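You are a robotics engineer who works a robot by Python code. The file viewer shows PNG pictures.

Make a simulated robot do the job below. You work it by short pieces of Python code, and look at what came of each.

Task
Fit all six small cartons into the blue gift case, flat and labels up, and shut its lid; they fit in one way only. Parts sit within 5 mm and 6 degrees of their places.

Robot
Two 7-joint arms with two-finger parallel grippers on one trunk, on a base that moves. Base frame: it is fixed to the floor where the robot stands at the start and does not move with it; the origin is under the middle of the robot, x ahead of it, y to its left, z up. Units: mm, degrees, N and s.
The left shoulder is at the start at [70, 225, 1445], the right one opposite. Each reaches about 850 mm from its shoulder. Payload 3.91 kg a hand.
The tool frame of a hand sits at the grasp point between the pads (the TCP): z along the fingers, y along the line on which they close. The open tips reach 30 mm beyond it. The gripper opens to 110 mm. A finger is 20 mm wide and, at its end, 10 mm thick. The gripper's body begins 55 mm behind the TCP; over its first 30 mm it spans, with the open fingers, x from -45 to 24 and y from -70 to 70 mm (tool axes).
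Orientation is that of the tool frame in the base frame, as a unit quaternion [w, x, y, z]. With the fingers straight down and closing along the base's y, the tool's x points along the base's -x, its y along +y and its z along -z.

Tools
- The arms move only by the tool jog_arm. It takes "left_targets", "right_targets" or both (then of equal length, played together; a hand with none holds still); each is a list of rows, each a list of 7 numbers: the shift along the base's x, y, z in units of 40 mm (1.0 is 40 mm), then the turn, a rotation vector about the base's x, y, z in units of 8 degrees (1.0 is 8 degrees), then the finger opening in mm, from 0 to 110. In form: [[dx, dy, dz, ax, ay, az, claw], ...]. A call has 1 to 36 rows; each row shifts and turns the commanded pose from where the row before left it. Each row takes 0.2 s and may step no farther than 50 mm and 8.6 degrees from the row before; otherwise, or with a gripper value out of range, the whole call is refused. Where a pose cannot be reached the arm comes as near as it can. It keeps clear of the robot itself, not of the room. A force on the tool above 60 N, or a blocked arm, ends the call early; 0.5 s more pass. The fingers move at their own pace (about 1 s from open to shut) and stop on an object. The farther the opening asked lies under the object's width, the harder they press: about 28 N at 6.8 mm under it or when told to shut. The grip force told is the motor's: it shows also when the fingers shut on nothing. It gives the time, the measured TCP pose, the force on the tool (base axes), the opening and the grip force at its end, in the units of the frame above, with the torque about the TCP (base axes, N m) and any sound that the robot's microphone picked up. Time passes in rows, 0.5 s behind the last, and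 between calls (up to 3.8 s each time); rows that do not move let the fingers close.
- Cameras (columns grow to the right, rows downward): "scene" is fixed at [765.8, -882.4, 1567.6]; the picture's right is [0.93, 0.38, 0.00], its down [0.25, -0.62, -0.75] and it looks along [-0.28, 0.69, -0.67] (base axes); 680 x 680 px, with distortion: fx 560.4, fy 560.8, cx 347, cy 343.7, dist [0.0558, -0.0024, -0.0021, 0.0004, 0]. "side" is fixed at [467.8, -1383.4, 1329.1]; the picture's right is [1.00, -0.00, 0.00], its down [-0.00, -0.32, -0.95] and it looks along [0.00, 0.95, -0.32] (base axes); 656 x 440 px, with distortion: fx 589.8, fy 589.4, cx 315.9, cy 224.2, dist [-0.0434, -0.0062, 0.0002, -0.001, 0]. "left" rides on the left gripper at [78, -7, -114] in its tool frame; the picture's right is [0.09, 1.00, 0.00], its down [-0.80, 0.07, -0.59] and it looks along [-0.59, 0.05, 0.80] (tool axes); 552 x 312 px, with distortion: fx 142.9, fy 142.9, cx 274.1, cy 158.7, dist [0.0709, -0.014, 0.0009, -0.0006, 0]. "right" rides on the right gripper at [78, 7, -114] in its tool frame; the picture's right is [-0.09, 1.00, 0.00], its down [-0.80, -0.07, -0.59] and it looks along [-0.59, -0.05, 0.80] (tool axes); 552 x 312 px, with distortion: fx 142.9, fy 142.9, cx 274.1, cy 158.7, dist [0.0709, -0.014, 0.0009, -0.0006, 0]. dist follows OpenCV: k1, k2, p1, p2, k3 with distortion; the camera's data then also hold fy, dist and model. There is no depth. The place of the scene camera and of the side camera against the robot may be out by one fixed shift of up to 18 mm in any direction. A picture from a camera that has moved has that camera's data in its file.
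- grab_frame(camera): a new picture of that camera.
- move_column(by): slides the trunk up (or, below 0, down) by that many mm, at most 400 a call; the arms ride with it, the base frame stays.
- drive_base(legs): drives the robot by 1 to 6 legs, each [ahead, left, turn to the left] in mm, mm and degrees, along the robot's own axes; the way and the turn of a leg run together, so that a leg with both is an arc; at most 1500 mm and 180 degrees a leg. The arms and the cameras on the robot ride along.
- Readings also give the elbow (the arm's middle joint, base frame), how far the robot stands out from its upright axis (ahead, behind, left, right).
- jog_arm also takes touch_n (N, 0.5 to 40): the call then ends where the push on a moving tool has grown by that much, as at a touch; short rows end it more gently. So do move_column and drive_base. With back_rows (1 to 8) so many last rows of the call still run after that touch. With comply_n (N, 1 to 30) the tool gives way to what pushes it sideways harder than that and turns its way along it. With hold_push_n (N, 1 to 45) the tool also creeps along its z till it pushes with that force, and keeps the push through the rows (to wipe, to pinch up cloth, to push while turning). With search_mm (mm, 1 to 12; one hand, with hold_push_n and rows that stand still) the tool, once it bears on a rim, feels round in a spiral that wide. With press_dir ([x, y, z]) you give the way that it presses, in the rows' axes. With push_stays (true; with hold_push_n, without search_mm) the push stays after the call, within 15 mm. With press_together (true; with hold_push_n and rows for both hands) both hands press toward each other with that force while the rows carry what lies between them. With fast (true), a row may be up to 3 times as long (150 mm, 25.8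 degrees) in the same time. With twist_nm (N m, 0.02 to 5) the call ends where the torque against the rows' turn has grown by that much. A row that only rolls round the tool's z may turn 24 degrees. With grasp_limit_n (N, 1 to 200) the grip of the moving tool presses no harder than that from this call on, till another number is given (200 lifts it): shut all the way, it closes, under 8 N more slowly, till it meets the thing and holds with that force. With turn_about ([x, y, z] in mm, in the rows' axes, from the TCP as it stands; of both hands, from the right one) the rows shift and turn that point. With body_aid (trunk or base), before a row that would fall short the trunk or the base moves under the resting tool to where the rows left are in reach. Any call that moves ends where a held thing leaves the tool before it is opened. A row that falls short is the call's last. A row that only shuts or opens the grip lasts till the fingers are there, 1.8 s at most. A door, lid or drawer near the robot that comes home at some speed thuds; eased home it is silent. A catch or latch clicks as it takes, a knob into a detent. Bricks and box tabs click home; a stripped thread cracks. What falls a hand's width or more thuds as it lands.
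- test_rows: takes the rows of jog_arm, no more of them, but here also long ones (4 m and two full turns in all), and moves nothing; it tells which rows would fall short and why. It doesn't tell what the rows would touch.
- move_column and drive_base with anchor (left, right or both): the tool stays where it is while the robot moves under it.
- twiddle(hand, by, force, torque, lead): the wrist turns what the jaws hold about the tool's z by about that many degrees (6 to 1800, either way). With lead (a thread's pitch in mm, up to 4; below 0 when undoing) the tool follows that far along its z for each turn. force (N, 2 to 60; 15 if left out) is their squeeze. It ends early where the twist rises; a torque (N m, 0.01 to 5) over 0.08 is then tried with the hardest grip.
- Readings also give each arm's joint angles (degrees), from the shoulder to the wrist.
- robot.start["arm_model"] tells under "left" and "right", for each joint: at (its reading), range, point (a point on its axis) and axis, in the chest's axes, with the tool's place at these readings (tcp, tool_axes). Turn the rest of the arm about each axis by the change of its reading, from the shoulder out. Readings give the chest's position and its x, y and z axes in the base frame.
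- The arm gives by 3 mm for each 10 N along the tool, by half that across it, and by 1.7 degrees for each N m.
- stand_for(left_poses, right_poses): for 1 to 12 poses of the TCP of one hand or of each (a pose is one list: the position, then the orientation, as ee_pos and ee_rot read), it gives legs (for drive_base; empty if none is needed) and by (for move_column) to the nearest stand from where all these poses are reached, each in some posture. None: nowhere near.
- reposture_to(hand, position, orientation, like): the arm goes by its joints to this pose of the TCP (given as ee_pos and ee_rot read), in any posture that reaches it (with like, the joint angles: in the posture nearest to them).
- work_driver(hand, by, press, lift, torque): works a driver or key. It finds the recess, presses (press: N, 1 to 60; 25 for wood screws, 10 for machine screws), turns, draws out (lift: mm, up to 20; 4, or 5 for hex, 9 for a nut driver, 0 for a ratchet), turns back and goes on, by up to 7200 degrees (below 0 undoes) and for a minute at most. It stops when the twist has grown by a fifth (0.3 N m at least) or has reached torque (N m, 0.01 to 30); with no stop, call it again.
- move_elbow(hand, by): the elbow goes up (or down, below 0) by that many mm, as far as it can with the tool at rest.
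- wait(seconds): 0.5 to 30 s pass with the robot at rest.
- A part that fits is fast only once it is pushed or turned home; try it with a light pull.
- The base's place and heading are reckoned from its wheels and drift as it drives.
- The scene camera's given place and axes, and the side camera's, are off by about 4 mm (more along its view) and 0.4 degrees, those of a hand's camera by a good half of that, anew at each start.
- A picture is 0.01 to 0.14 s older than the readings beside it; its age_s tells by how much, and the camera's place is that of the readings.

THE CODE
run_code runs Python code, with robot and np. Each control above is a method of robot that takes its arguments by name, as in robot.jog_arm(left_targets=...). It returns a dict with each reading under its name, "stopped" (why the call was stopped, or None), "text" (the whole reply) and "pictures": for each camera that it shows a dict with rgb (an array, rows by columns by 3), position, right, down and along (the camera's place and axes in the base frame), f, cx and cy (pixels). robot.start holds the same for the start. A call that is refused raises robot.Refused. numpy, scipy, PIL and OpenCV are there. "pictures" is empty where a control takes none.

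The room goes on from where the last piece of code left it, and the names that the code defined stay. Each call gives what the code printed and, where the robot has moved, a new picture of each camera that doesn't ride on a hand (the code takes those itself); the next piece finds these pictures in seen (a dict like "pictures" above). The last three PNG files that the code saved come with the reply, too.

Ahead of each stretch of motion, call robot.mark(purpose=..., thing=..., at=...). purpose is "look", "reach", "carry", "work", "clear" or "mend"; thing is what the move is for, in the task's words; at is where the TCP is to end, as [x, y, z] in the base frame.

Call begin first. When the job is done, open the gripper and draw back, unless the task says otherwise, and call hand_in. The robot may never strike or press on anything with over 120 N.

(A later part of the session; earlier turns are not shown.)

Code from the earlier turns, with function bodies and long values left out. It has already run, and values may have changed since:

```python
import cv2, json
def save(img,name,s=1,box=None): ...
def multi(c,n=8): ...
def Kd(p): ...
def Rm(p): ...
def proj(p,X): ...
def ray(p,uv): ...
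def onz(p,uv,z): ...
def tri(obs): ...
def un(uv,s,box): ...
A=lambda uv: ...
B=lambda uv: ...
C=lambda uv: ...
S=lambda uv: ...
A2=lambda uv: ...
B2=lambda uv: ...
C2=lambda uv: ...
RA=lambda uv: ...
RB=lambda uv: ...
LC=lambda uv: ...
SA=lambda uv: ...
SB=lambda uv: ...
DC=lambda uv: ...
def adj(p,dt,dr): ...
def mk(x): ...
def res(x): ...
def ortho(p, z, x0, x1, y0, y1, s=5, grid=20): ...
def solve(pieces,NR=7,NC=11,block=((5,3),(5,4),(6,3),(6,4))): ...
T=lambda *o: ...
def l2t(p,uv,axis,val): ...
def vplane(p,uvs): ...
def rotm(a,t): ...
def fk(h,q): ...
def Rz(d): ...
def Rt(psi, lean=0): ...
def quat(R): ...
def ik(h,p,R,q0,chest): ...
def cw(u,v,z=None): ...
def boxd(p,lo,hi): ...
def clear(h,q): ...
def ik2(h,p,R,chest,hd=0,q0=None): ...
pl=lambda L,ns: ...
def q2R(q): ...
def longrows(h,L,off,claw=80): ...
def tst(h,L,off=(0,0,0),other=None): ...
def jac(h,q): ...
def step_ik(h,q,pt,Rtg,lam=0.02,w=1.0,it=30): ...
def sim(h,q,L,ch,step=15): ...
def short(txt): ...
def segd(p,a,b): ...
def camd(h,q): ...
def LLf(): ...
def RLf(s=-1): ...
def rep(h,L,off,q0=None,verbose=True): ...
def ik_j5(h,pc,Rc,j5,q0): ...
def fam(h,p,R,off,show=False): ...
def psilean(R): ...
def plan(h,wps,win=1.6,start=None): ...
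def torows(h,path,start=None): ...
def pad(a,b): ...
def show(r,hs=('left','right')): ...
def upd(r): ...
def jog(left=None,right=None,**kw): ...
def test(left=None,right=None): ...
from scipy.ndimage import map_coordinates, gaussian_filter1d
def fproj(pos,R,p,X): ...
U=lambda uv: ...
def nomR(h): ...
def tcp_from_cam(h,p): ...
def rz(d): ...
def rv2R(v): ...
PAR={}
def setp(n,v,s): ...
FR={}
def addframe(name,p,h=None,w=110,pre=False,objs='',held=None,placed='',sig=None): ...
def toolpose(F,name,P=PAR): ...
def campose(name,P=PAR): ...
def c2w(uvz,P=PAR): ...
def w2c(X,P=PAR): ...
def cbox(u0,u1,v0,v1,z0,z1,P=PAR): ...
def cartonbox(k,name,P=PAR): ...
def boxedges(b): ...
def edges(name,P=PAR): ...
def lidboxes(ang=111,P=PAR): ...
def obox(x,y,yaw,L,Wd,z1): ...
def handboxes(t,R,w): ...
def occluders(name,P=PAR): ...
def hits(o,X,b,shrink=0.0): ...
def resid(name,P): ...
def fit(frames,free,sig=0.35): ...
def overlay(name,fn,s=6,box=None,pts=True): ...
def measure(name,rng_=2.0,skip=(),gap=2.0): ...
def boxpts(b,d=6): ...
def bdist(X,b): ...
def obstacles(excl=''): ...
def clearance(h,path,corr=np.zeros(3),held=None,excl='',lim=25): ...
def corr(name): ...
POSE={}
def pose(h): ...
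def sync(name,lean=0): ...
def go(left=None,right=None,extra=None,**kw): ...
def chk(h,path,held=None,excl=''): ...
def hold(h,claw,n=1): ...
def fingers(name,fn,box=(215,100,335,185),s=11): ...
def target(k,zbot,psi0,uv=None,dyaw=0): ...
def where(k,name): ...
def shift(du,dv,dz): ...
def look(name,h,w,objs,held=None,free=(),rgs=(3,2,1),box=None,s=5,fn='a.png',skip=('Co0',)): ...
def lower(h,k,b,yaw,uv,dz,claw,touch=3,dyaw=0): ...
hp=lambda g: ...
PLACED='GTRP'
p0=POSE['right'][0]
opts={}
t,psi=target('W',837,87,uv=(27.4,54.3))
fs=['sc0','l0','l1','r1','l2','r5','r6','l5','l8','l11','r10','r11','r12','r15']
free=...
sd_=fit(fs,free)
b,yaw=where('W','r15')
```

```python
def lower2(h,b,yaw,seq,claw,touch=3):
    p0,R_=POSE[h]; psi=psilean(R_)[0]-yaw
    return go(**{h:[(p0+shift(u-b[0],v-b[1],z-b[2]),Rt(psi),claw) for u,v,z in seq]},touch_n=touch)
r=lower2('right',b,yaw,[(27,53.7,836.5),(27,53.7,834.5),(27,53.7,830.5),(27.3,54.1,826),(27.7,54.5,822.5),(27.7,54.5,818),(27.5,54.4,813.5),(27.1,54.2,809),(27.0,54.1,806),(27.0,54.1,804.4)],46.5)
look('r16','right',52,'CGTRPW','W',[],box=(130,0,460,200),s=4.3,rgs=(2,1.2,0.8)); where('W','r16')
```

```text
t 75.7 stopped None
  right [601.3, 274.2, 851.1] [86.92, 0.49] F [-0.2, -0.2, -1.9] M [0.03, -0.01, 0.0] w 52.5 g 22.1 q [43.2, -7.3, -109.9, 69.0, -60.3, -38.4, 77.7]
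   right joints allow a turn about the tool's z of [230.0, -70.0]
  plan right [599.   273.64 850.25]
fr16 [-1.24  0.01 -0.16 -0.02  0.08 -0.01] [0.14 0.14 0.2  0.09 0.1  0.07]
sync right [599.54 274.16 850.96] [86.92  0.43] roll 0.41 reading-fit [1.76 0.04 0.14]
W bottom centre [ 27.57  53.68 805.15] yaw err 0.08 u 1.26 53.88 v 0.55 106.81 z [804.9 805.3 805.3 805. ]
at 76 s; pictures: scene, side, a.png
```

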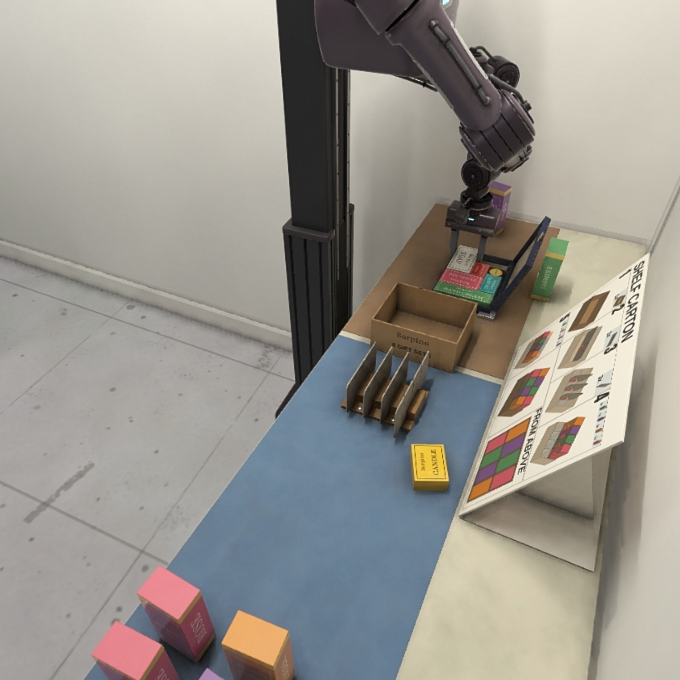

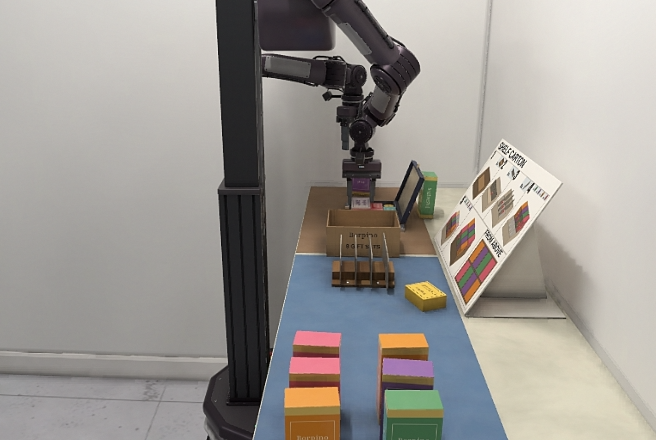

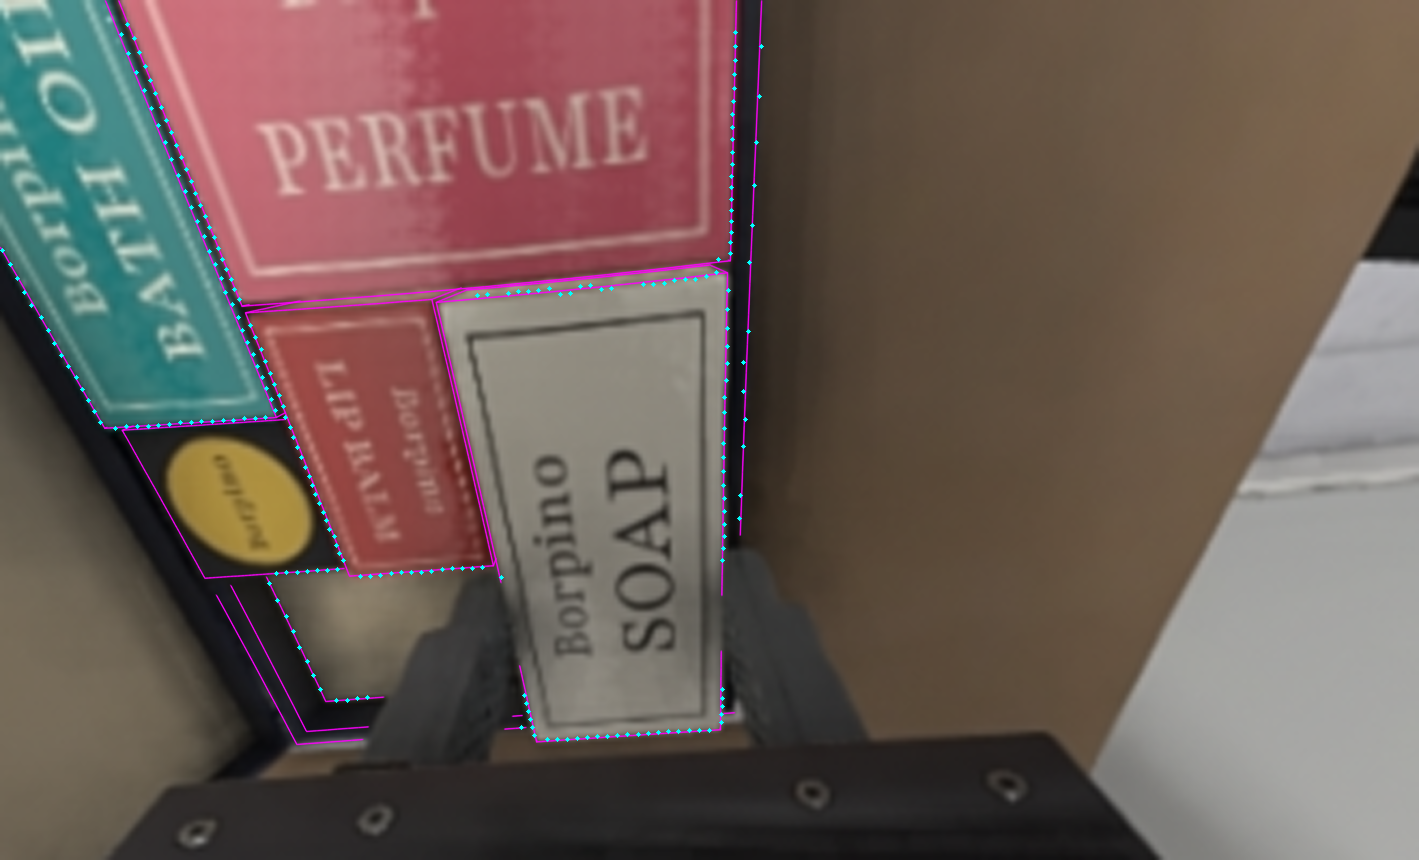

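```python
p0,R_=POSE['right']; d=shift(-0.7,0.2,-0.5)
r=go(right=[(p0+d,R_,46.5),(p0+d,R_,61)])
setp('pW',[27,54,90],[1.5,1.5,1.5]); PLACED='GTRPW'
look('r17','right',61,'CGTRPW',None,['pW'],box=(130,0,460,200),s=4.3,rgs=(2,1.2,0.8))
top=PAR['tz'].sum()+0.6
p0,R_=POSE['right']; gY=PAR['Y']; tY=np.array([gY[0]+0.8,gY[1]-2.8,top-8.3+30]); setp('hY',[0,0,8.3,0,0],[2,1,0.8,0.7,0.5]); opts={}
for ps in (gY[2]-180,gY[2]):
    f=lambda a:87+(ps-87)*a
    opts[round(ps)]=pth=plan('right',[(p0+[0,0,24],87,0,61,18),(p0+[8,-50,72],f(.08),0,64,40),([640,40,938],f(.4),0,68,45),([670,-170,938],f(.75),0,70,45),(tY+[-2,35,68],f(.96),0,70,45),(tY+[0,0,26],ps,0,70,32),(tY,ps,0,70,15)])
    chk('right',pth)
    t,psi=target('Y',837,-3); f=lambda a:ps+(psi-ps)*a
    back=[(tY+[0,0,100],Rt(ps),50),(np.array([670,-140,960.]),Rt(f(.4)),50),(np.array([650,70,955.]),Rt(f(.7)),50),(t+[-10,-40,40],Rt(psi),50),(t,Rt(psi),50),(t+[0,0,-24],Rt(psi),50),(t+[0,0,40],Rt(psi),50),(np.array([720,220,1020.]),Rt(psi),50),(np.array([755,205,990.]),Rt(psi),50)]
    print(test(right=torows('right',pth+back)))
```

```text
t 76.5 stopped None
  right [600.6, 272.3, 851.2] [87.08, 0.42] F [-0.5, 0.0, 0.4] M [-0.02, 0.05, 0.02] w 61.6 g 0.1 q [43.1, -7.2, -110.0, 69.1, -60.1, -38.3, 77.6]
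   right joints allow a turn about the tool's z of [230.0, -70.0]
  plan right [598.83 274.   850.46]
pW [27.39 54.78 87.5 ] [0.17 0.21 0.2 ]
fr17 [-0.22 -0.36  0.68 -0.14 -0.02  0.11] [0.15 0.15 0.22 0.09 0.1  0.09]
sync right [599.59 273.01 850.05] [87.04  0.49] roll 0.43 reading-fit [ 1.01 -0.71  1.15]
right 25 rows; every row is in reach {('hand', 'w0'): (3.7, 0), ('hand', 'blk'): (22.9, 0), ('hand', 'W'): (3.7, 0), ('hand', 'R'): (3.1, 1), ('hand', 'rack'): (13.3, 19), ('hand', 'Y'): (8.6, 24)}
right hand would fall short: row 33 (row 33: joint 5, 7 at its end (1 is at the shoulder); short by 53.0 mm and 0.0 degrees; another posture of the arm reaches the last pose; with body_aid the robot looks for a place from which the rows are in reach)
right 20 rows; every row is in reach {('hand', 'w0'): (3.7, 0), ('hand', 'blk'): (22.9, 0), ('hand', 'W'): (3.7, 0), ('hand', 'R'): (3.6, 1), ('hand', 'rack'): (11.8, 14), ('hand', 'Y'): (8.6, 19)}
right hand would fall short: row 28 (row 28: joint 5, 7 at its end (1 is at the shoulder); short by 60.0 mm and 0.0 degrees; another posture of the arm reaches the last pose; with body_aid the robot looks for a place from which the rows are in reach)
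at 77 s; pictures: scene, side, a.png
```

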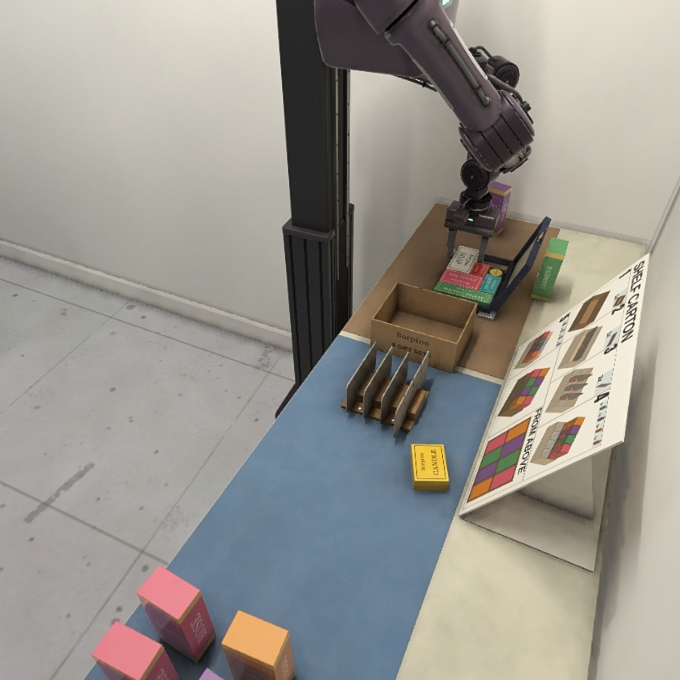

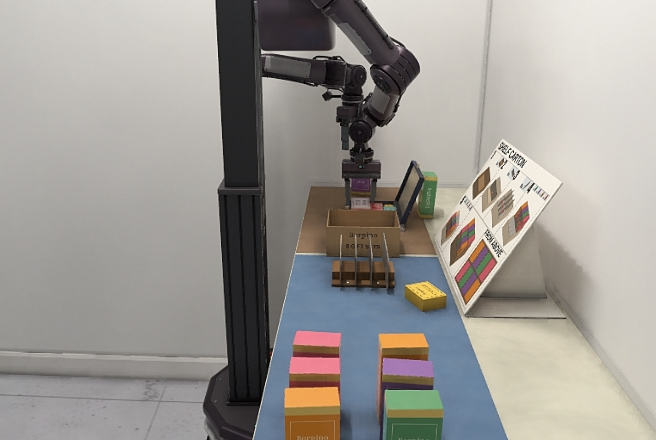

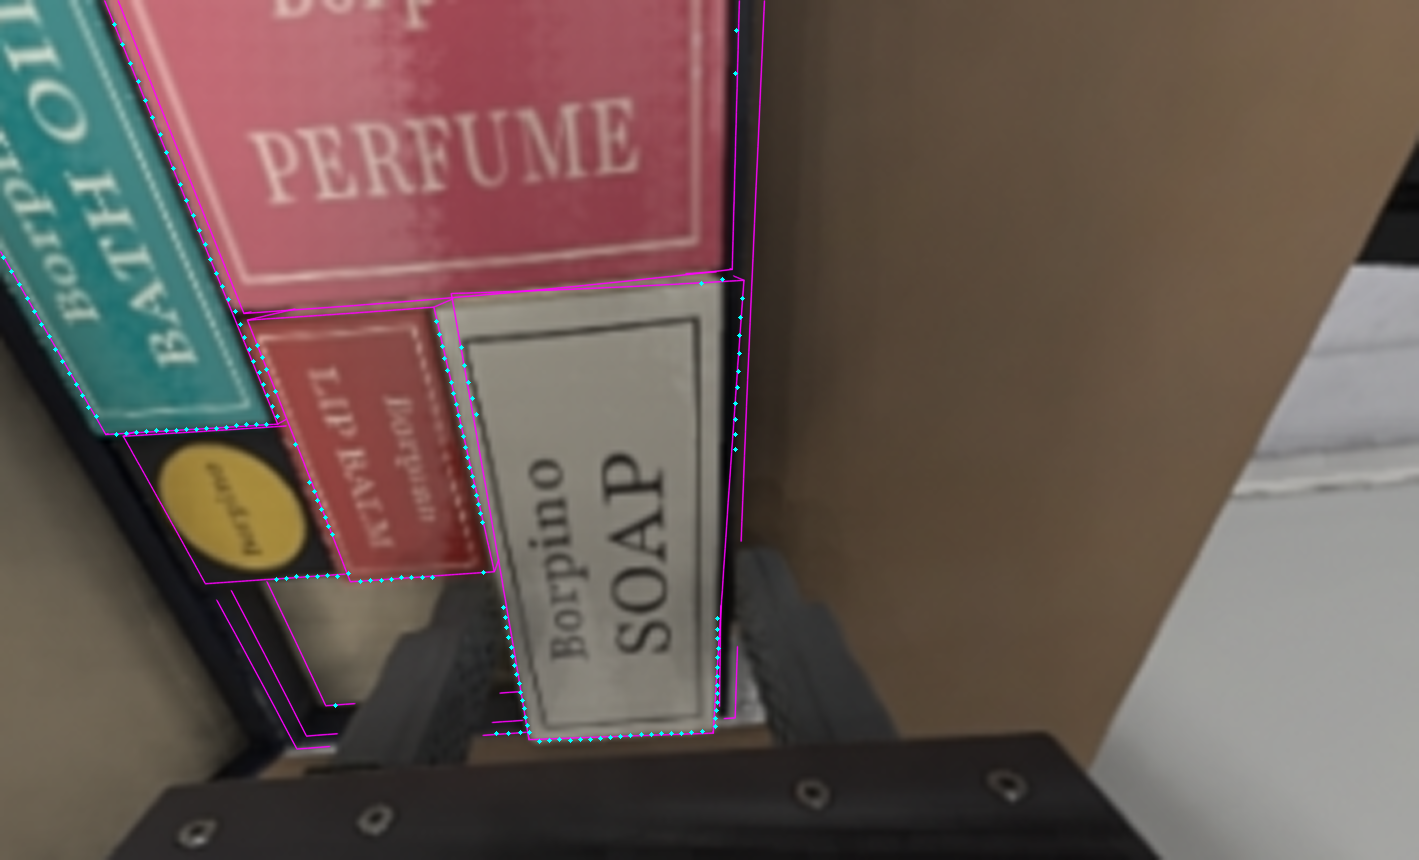

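```python
PAR['fr17']=PAR['fr16'].copy(); PAR['fr17'][:3]+=toolpose(FR['r16'],'r16')[0]+[-0.7,-0.2,-0.5]-toolpose(FR['r17'],'r17')[0]; PAR['pW']=np.array([27,54,90.])
for rg in (1.5,1.0,0.8): measure('r17',rg,skip=('Co0',)); sd_=fit(['r17'],['pW','fr17'])
print(PAR['pW'],sd_); sync('r17'); overlay('r17','a.png',8,(165,30,320,180),pts=False)
p0,R_=POSE['right']; ps=gY[2]; f=lambda a:87+(ps-87)*a
pr_=plan('right',[(p0+[0,0,24],87,0,61,18),(p0+[8,-50,72],f(.08),0,64,40),([645,40,942],f(.4),0,68,45),([685,-170,944],f(.75),0,70,45),(tY+[4,25,82],f(.96),0,70,45),(tY+[0,0,30],ps,0,70,32),(tY,ps,0,70,15)])
c_=clearance('right',pr_); tx=test(right=torows('right',pr_)); print(c_,tx); assert 'every row' in tx and c_.get(('hand','rack'),(25,))[0]>17
robot.mark(purpose='reach',thing='yellow small carton (candle)',at=list(map(float,tY)))
r=go(right=pr_)
addframe('r18',multi('right'),'right',70,False,'Y',placed=PLACED); setp('Y',PAR['Y']+[0.8,-2.8,0],[4,4,1])
for rg in (5,3,1.5,1): measure('r18',rg); sd_=fit(['r18'],['Y','fr18'])
sync('r18'); overlay('r18','b.png',6,(160,20,390,200)); t,R_=toolpose(FR['r18'],'r18'); gY=PAR['Y']
print(gY,PAR['fr18'],'carton in tool',R_.T@(np.r_[gY[:2],PAR['tz'].sum()]-t))
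```

```text
[27.15 54.52 89.88] {'pW': array([0.14, 0.27, 0.17]), 'fr17': array([0.14, 0.15, 0.19, 0.09, 0.1 , 0.08])}
sync right [597.89 273.15 850.19] [87.    0.44] roll 0.54 reading-fit [ 2.71 -0.85  1.01]
{('hand', 'w0'): (3.7, 0), ('hand', 'blk'): (24.6, 1), ('hand', 'W'): (3.3, 0), ('hand', 'R'): (3.6, 1), ('hand', 'rack'): (24.1, 15), ('hand', 'Y'): (8.6, 20)} every row is in reach
t 81.6 stopped None
  right [684.2, -331.5, 848.8] [111.35, 0.19] F [-0.2, -0.5, 0.0] M [-0.02, -0.01, 0.02] w 70.1 g 0.1 q [53.6, 69.0, -117.0, 74.7, -27.9, 0.9, -11.2]
   right joints allow a turn about the tool's z of [190.0, -170.0]
  plan right [ 683.43 -330.57  848.52]
sync right [ 683.57 -329.78  846.81] [111.28   0.09] roll 0.13 reading-fit [ 0.63 -1.72  1.99]
[ 682.69 -329.37  111.21] [ 0.04 -0.06 -1.34 -0.06 -0.01  0.  ] carton in tool [-0.73  0.62 20.58]
at 82 s; pictures: scene, side, a.png, b.png
```

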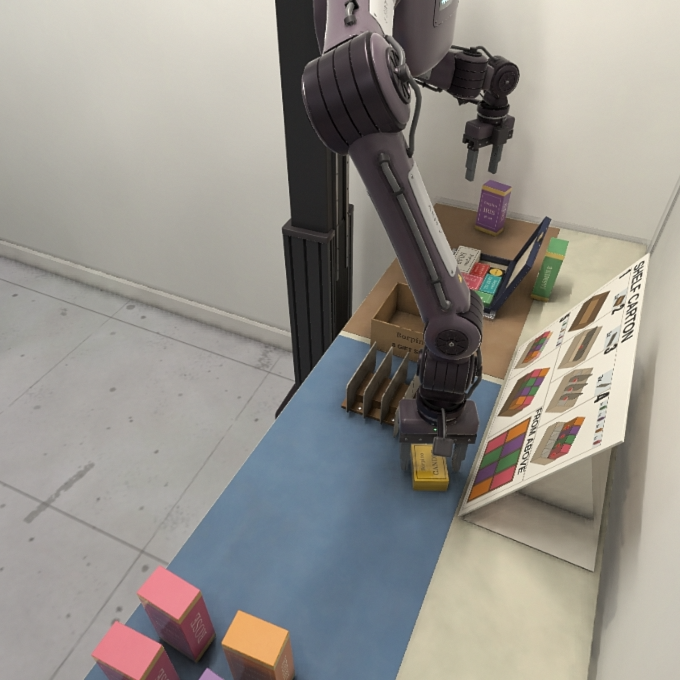

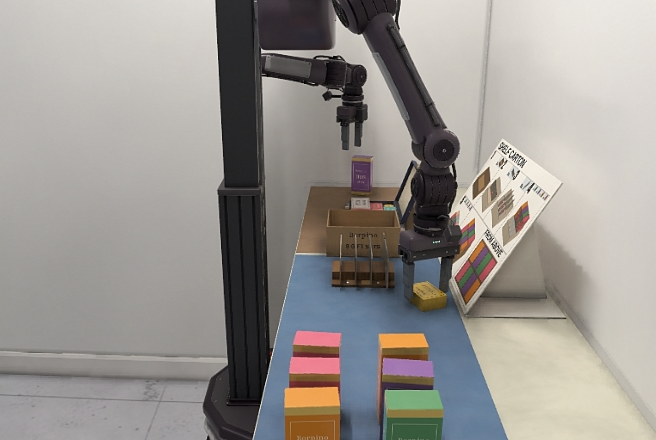

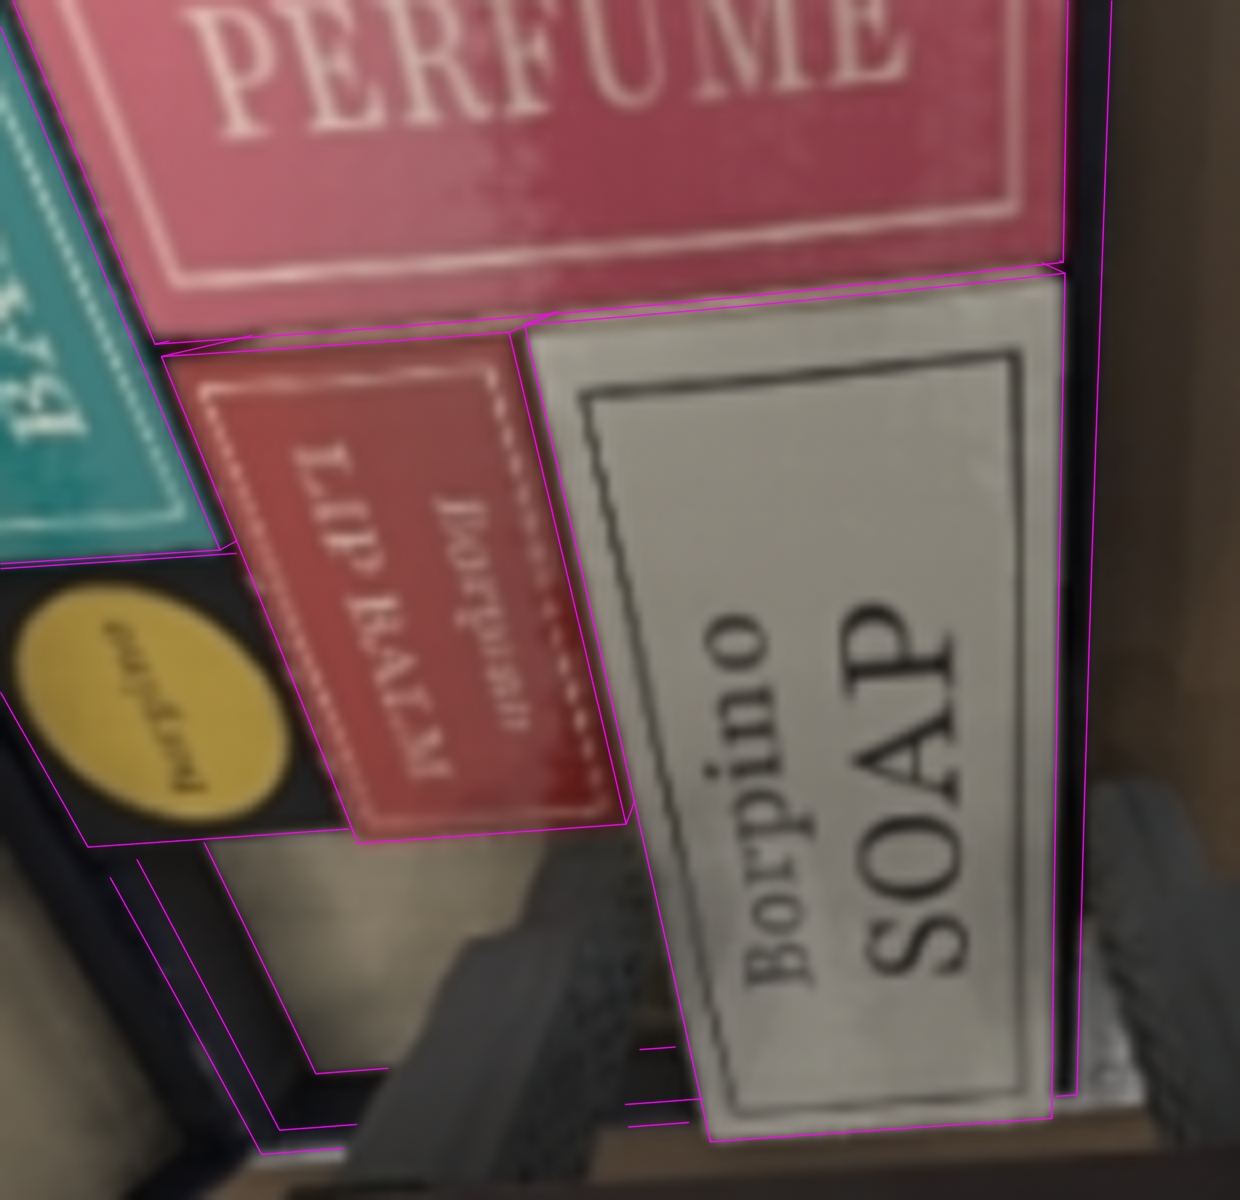

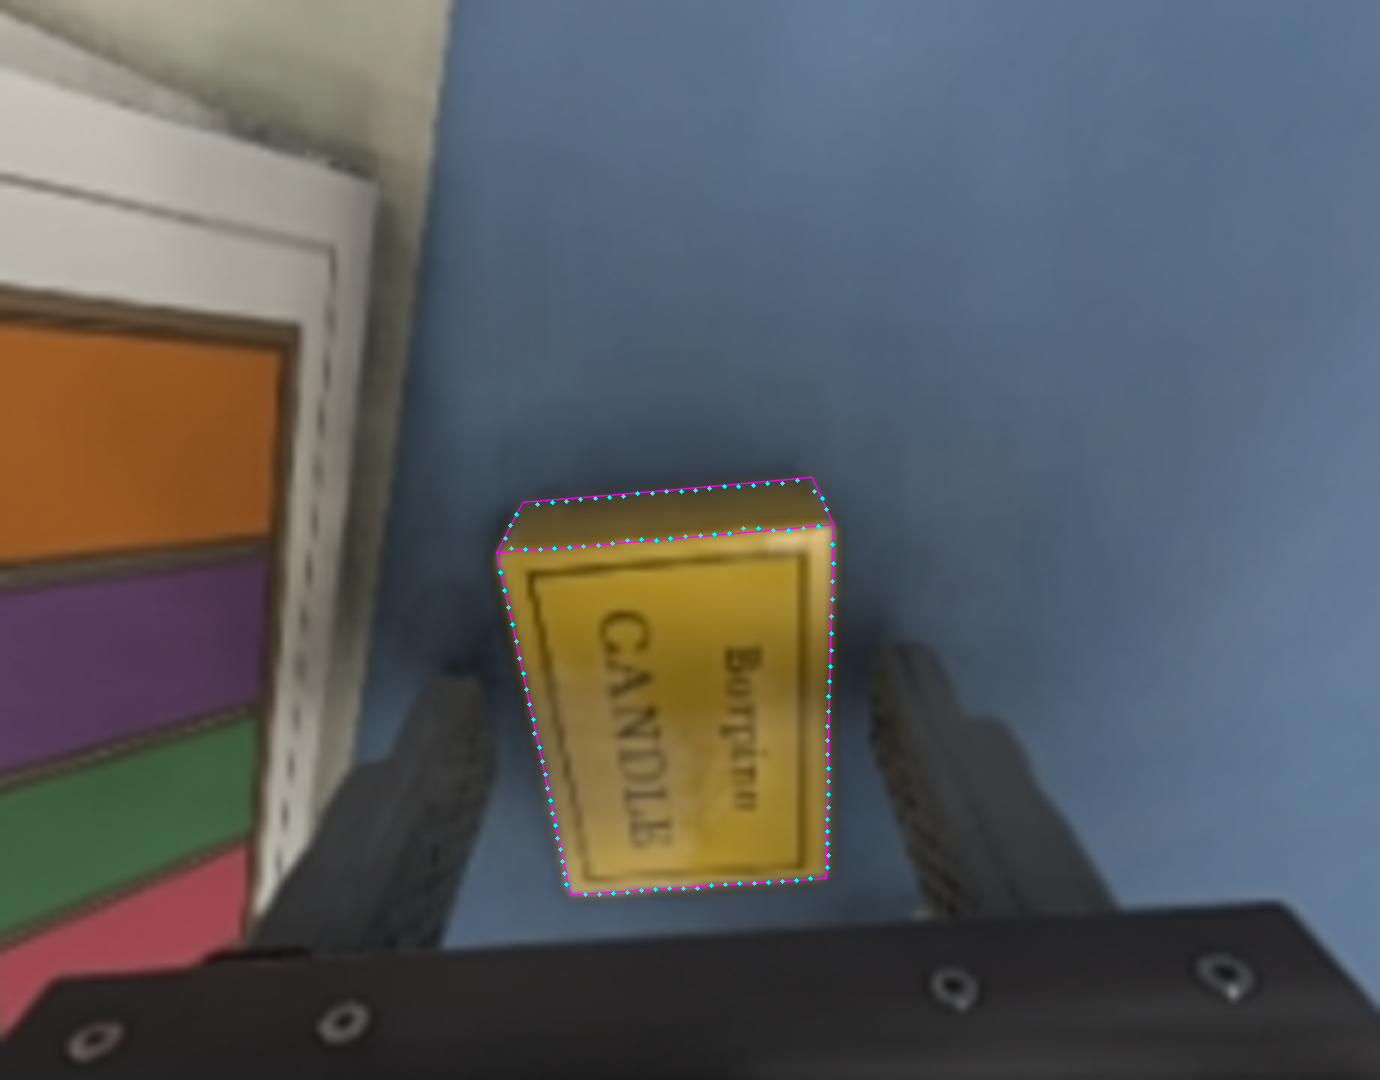

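```python
r=go(right=hold('right',47))
setp('hY',[-0.7,0,9.0,0,0],[1.5,1,0.7,0.7,0.4])
addframe('r19',multi('right'),'right',52,False,'Y',held='Y',placed=PLACED)
for rg in (3,2,1): measure('r19',rg); sd_=fit(['r19'],['hY'])
print(PAR['hY'],sd_)
p0=POSE['right'][0]; t,psi=target('Y',837,-3,uv=(89.4,27.5)); ps=111.25; f=lambda a:ps+(psi-ps)*a
pr_=plan('right',[(p0+[0,0,22],ps,0,47,16),(p0+[4,15,92],f(.06),0,47,40),([685,-200,960],f(.28),0,47,45),([660,-10,960],f(.6),0,47,45),([650,130,945],f(.84),0,47,45),(t+[-8,-45,38],psi,0,47,42),(t+[-1,0,15],psi,0,47,30),(t,psi,0,47,14)])
c_=clearance('right',pr_,held='Y'); tx=test(right=torows('right',pr_+[(t+[0,0,-24],Rt(psi),47)])); print(c_,tx); assert 'every row' in tx and min(v[0] for v in c_.values())>3
robot.mark(purpose='carry',thing='yellow small carton (candle) into the gift case',at=list(map(float,t+[0,0,-23])))
r=go(right=pr_)
setp('hY',PAR['hY'],[1,0.7,0.7,0.5,0.6])
addframe('r20',multi('right'),'right',52,False,'CGTRPWY',held='Y',placed=PLACED)
def coarse(name,rad=4):
    """grid search of the frame's xy offset on edge strength"""
    F=FR[name]; g=cv2.GaussianBlur(F['img'],(0,0),0.8); gx=cv2.Sobel(g,cv2.CV_32F,1,0);gy=cv2.Sobel(g,cv2.CV_32F,0,1); mag=np.sqrt(np.sqrt((gx**2+gy**2).sum(2)))
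    measure(name,3); E=edges(name); ob=[o for o in F['obs'] if o[0][0]!=F['held']]
    X=np.vstack([E[k][0]+(E[k][1]-E[k][0])*s[:,None] for k,s,_,_,_ in ob]); pos,Rc=campose(name); best=[]
    for dx in np.arange(-rad,rad+.1,.5):
        for dy in np.arange(-rad,rad+.1,.5):
            u,_=fproj(pos+[dx,dy,0],Rc,F['p'],X); best.append((map_coordinates(mag,[u[:,1],u[:,0]],order=1).mean(),dx,dy))
    best.sort(reverse=True); PAR['f'+name][:2]+=best[0][1:]; print('coarse',np.round(best[:3],2).tolist())
coarse('r20')
for rg in (1.5,1.0,0.8): measure('r20',rg,skip=('Co0',)); sd_=fit(['r20'],['hY','fr20'])
print(PAR['hY'],PAR['fr20'],sd_); where('Y','r20'); sync('r20'); overlay('r20','a.png',5,(100,0,400,200))
```

```text
t 82.7 stopped None
  right [684.7, -331.5, 848.8] [111.35, 0.13] F [-0.2, -0.2, -0.1] M [0.06, -0.01, 0.03] w 52.2 g 19.3 q [53.6, 68.9, -116.9, 74.5, -28.0, 1.1, -11.2]
   left_mean force [-0.15, 0.07, -0.36]
   right_mean force [-0.2, 0.11, -0.09]
   right joints allow a turn about the tool's z of [190.0, -170.0]
  plan right [ 683.57 -329.78  846.81]
[-0.95 -0.06  9.55 -0.1  -0.3 ] {'hY': array([0.15, 0.1 , 0.3 , 0.2 , 0.25])}
{('load', 'rack'): (21.6, 3), ('load', 'lid'): (12.1, 21), ('load', 'blk'): (9.4, 21), ('load', 'W'): (5.0, 21), ('load', 'R'): (5.2, 21), ('load', 'w1'): (18.0, 21), ('load', 'w2'): (17.6, 21), ('hand', 'R'): (23.2, 21)} every row is in reach
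t 88.2 stopped None
  right [663.8, 280.4, 886.6] [-2.86, 0.23] F [-0.7, 0.3, -0.5] M [0.0, -0.01, 0.02] w 52.2 g 18.7 q [42.8, -5.0, -95.0, 67.4, -67.6, -42.3, 158.7]
   right joints allow a turn about the tool's z of [130.0, -150.0]
  plan right [660.58 282.89 885.11]
coarse [[17.56, -1.5, -1.5], [17.39, -1.5, -1.0], [17.35, -1.5, -2.0]]
[-0.87 -0.12  9.45 -0.1  -0.29] [-1.48 -1.21  0.24 -0.13 -0.04  0.07] {'hY': array([0.17, 0.1 , 0.37, 0.21, 0.37]), 'fr20': array([0.13, 0.16, 0.25, 0.1 , 0.1 , 0.04])}
Y bottom centre [ 90.51  28.99 838.45] yaw err 0.22 u 55.27 125.75 v 2.67 55.3 z [838.4 838.4 838.5 838.5]
sync right [661.87 281.33 886.67] [-2.85  0.21] roll 0.07 reading-fit [ 1.93 -0.93 -0.07]
at 88 s; pictures: scene, side, a.png
```

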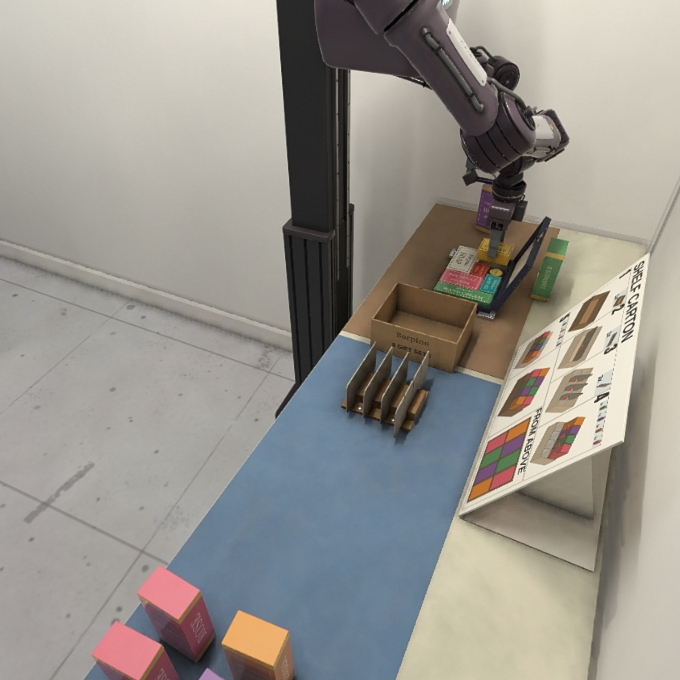

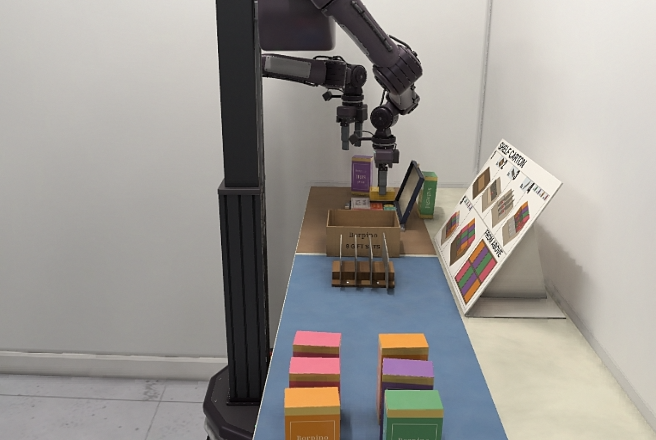

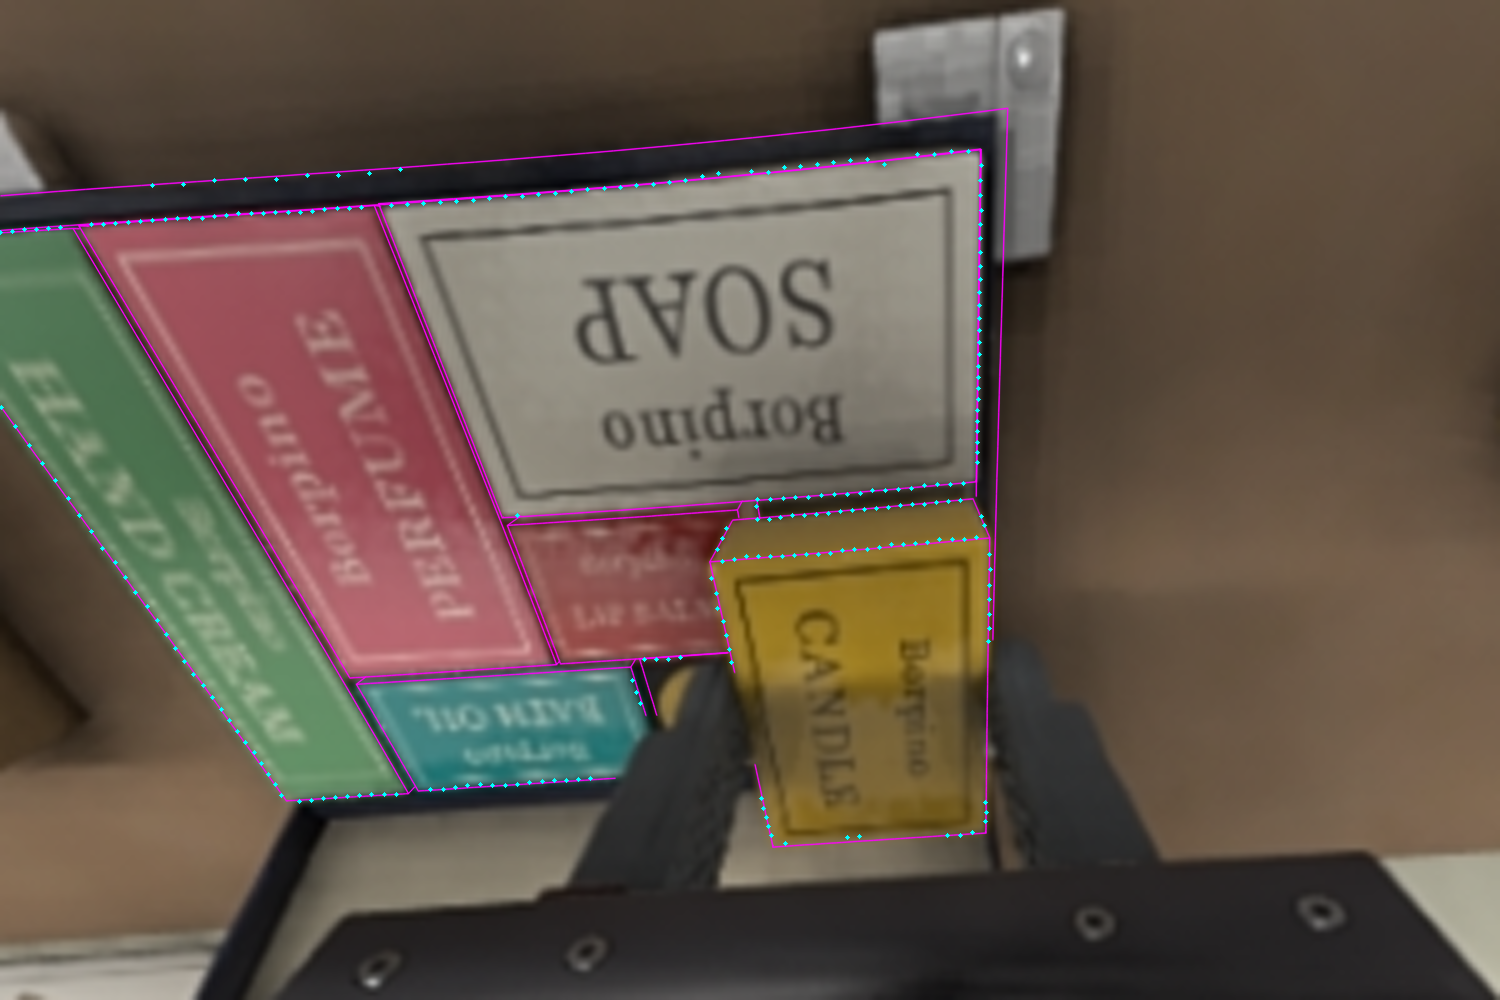

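```python
b,yaw=where('Y','r20')
r=lower2('right',b,yaw,[(90.1,27.1,838),(90.1,27.1,835),(90.1,27.1,830.5),(89.7,27.6,826.5),(89.1,28.0,823),(89.1,28.0,819),(89.2,27.9,816),(89.3,27.7,814.5)],47)
addframe('r21',multi('right'),'right',52,False,'CGTRPWY',held='Y',placed=PLACED); coarse('r21')
for rg in (1.5,1.0,0.8): measure('r21',rg,skip=('Co0',)); sd_=fit(['r21'],['fr21'])
where('Y','r21'); sync('r21'); overlay('r21','a.png',5,(100,0,400,200),pts=False)
```

```text
Y bottom centre [ 90.51  28.99 838.45] yaw err 0.22 u 55.27 125.75 v 2.67 55.3 z [838.4 838.4 838.5 838.5]
t 90.2 stopped None
  right [661.4, 282.9, 862.9] [-3.32, 0.23] F [0.2, -0.4, -0.9] M [0.03, -0.01, -0.02] w 52.2 g 19.0 q [39.3, -5.6, -94.0, 62.5, -62.6, -43.9, 152.1]
   right joints allow a turn about the tool's z of [130.0, -130.0]
  plan right [660.73 282.68 862.72]
coarse [[16.33, -1.0, -1.0], [16.18, -1.0, -1.5], [16.03, -1.0, -0.5]]
Y bottom centre [ 88.94  28.29 813.92] yaw err -0.53 u 53.56 124.32 v 1.79 54.8 z [814.  813.9 813.9 813.9]
sync right [660.44 282.2  862.14] [-3.6   0.32] roll -0.05 reading-fit [0.96 0.7  0.76]
at 90 s; pictures: scene, side, a.png
```

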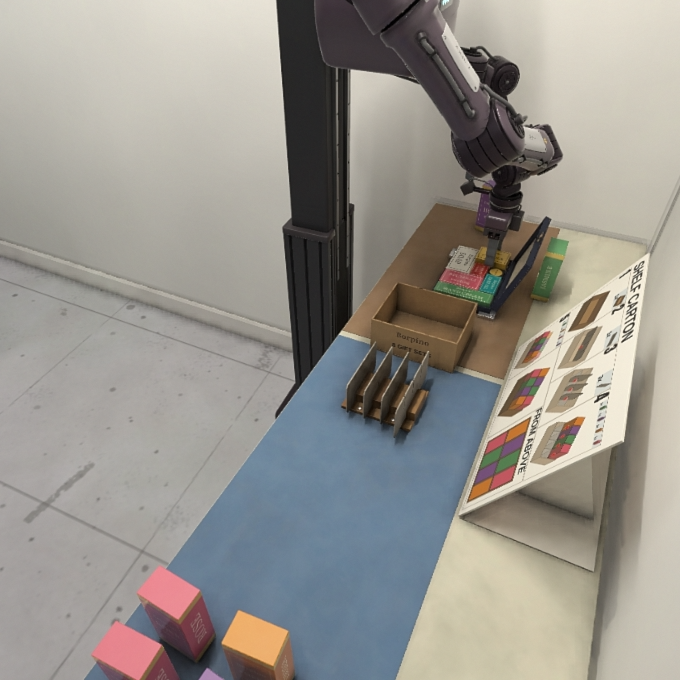

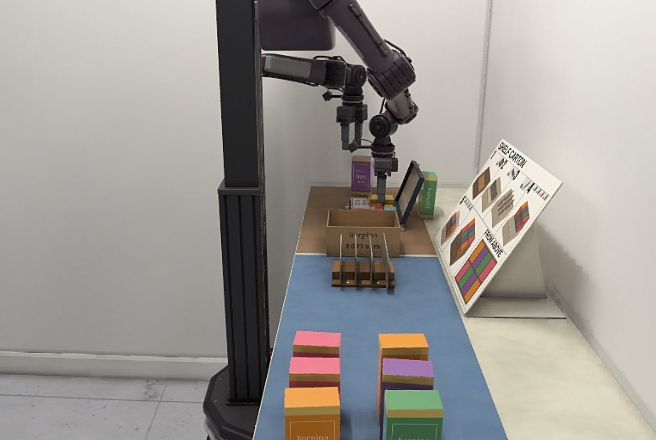

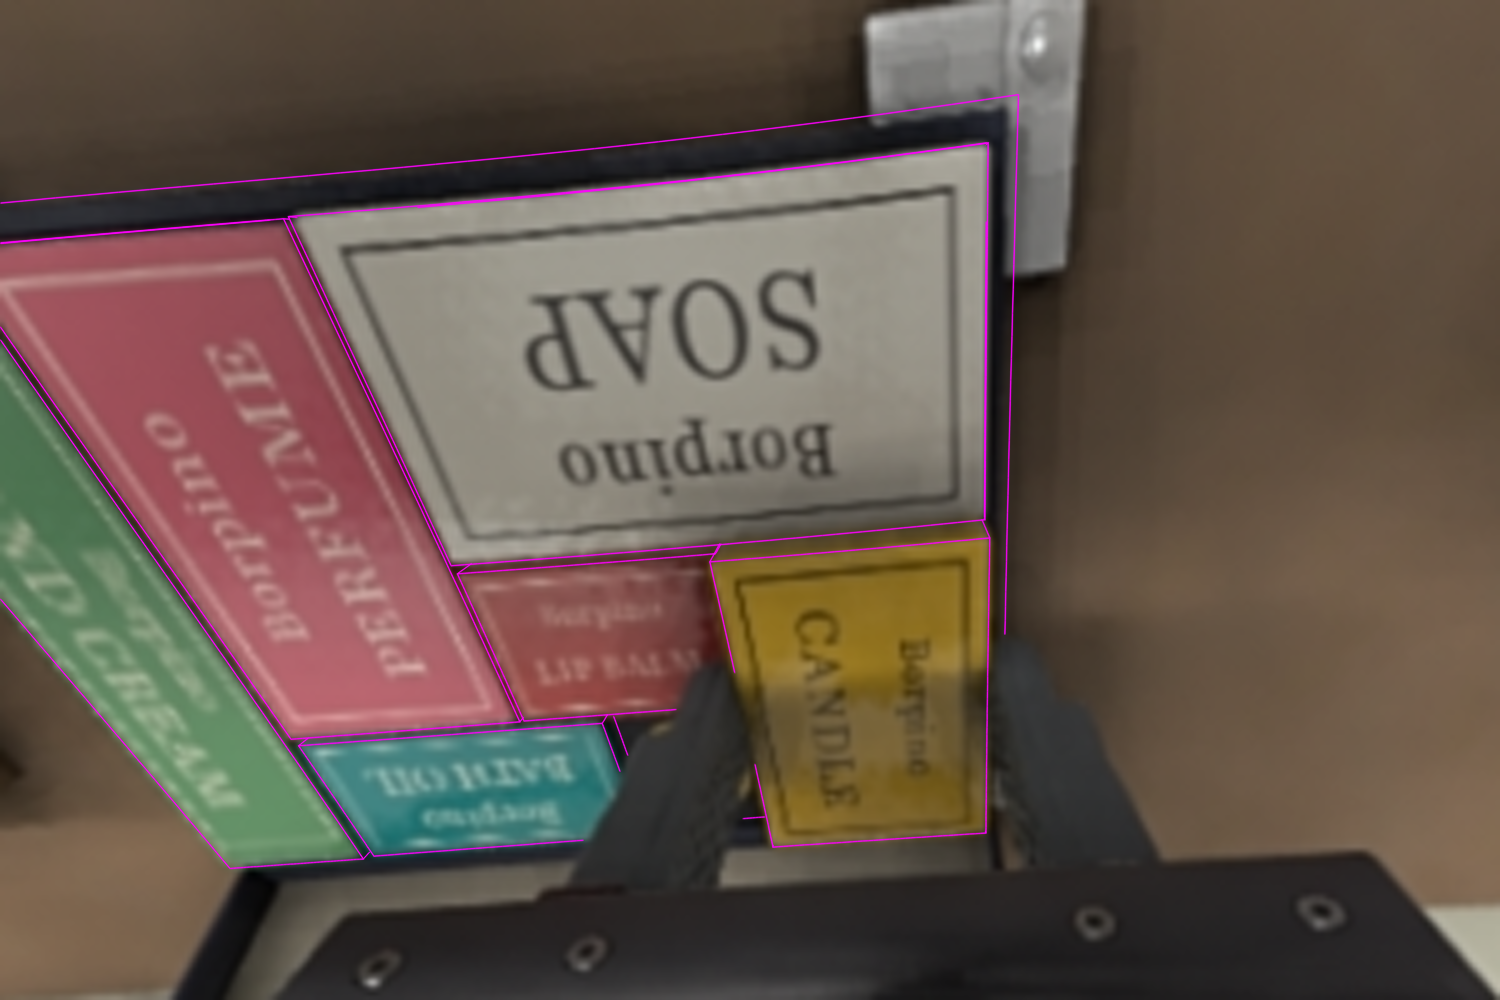

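```python
p0,R_=POSE['right']; d=shift(0.6,-0.6,0.4); R2=Rt(psilean(R_)[0]+0.4)
r=go(right=[(p0+d,R2,47),(p0+d,R2,47),(p0+d,R2,61)])
setp('pY',[89.5,27.6,0],[1.5,1.5,1.5]); PLACED='GTRPWY'
addframe('r22',multi('right'),'right',61,False,'CGTRPWY',placed=PLACED); coarse('r22',3)
for rg in (1.5,1.0,0.8): measure('r22',rg,skip=('Co0',)); sd_=fit(['r22'],['pY','fr22'])
print(PAR['pY']); sync('r22'); overlay('r22','a.png',5,(100,0,400,200),pts=False)
P3={c:multi(c) for c in ['scene','side','left']}
save(P3['left']['rgb'],'b.png',2.5); save(P3['scene']['rgb'],'c.png',9,(425,205,575,335))
```

```text
t 91.5 stopped None
  right [662.4, 284.7, 864.0] [-2.98, 0.34] F [0.5, 0.4, 0.0] M [0.0, 0.02, -0.02] w 61.1 g 0.1 q [39.4, -5.9, -93.9, 62.0, -63.0, -43.8, 151.8]
   left_mean force [-0.08, 0.05, 0.02]
   right_mean force [-0.05, 0.07, -0.32]
   right joints allow a turn about the tool's z of [130.0, -130.0]
  plan right [661.07 282.77 862.54]
coarse [[17.84, -1.5, -0.5], [17.68, -1.5, -1.0], [17.47, -1.5, 0.0]]
[89.09 28.11 -0.02]
sync right [661.44 282.98 862.93] [-3.08  0.34] roll -0.24 reading-fit [0.96 1.72 1.07]
at 92 s; pictures: scene, side, a.png, b.png, c.png
```

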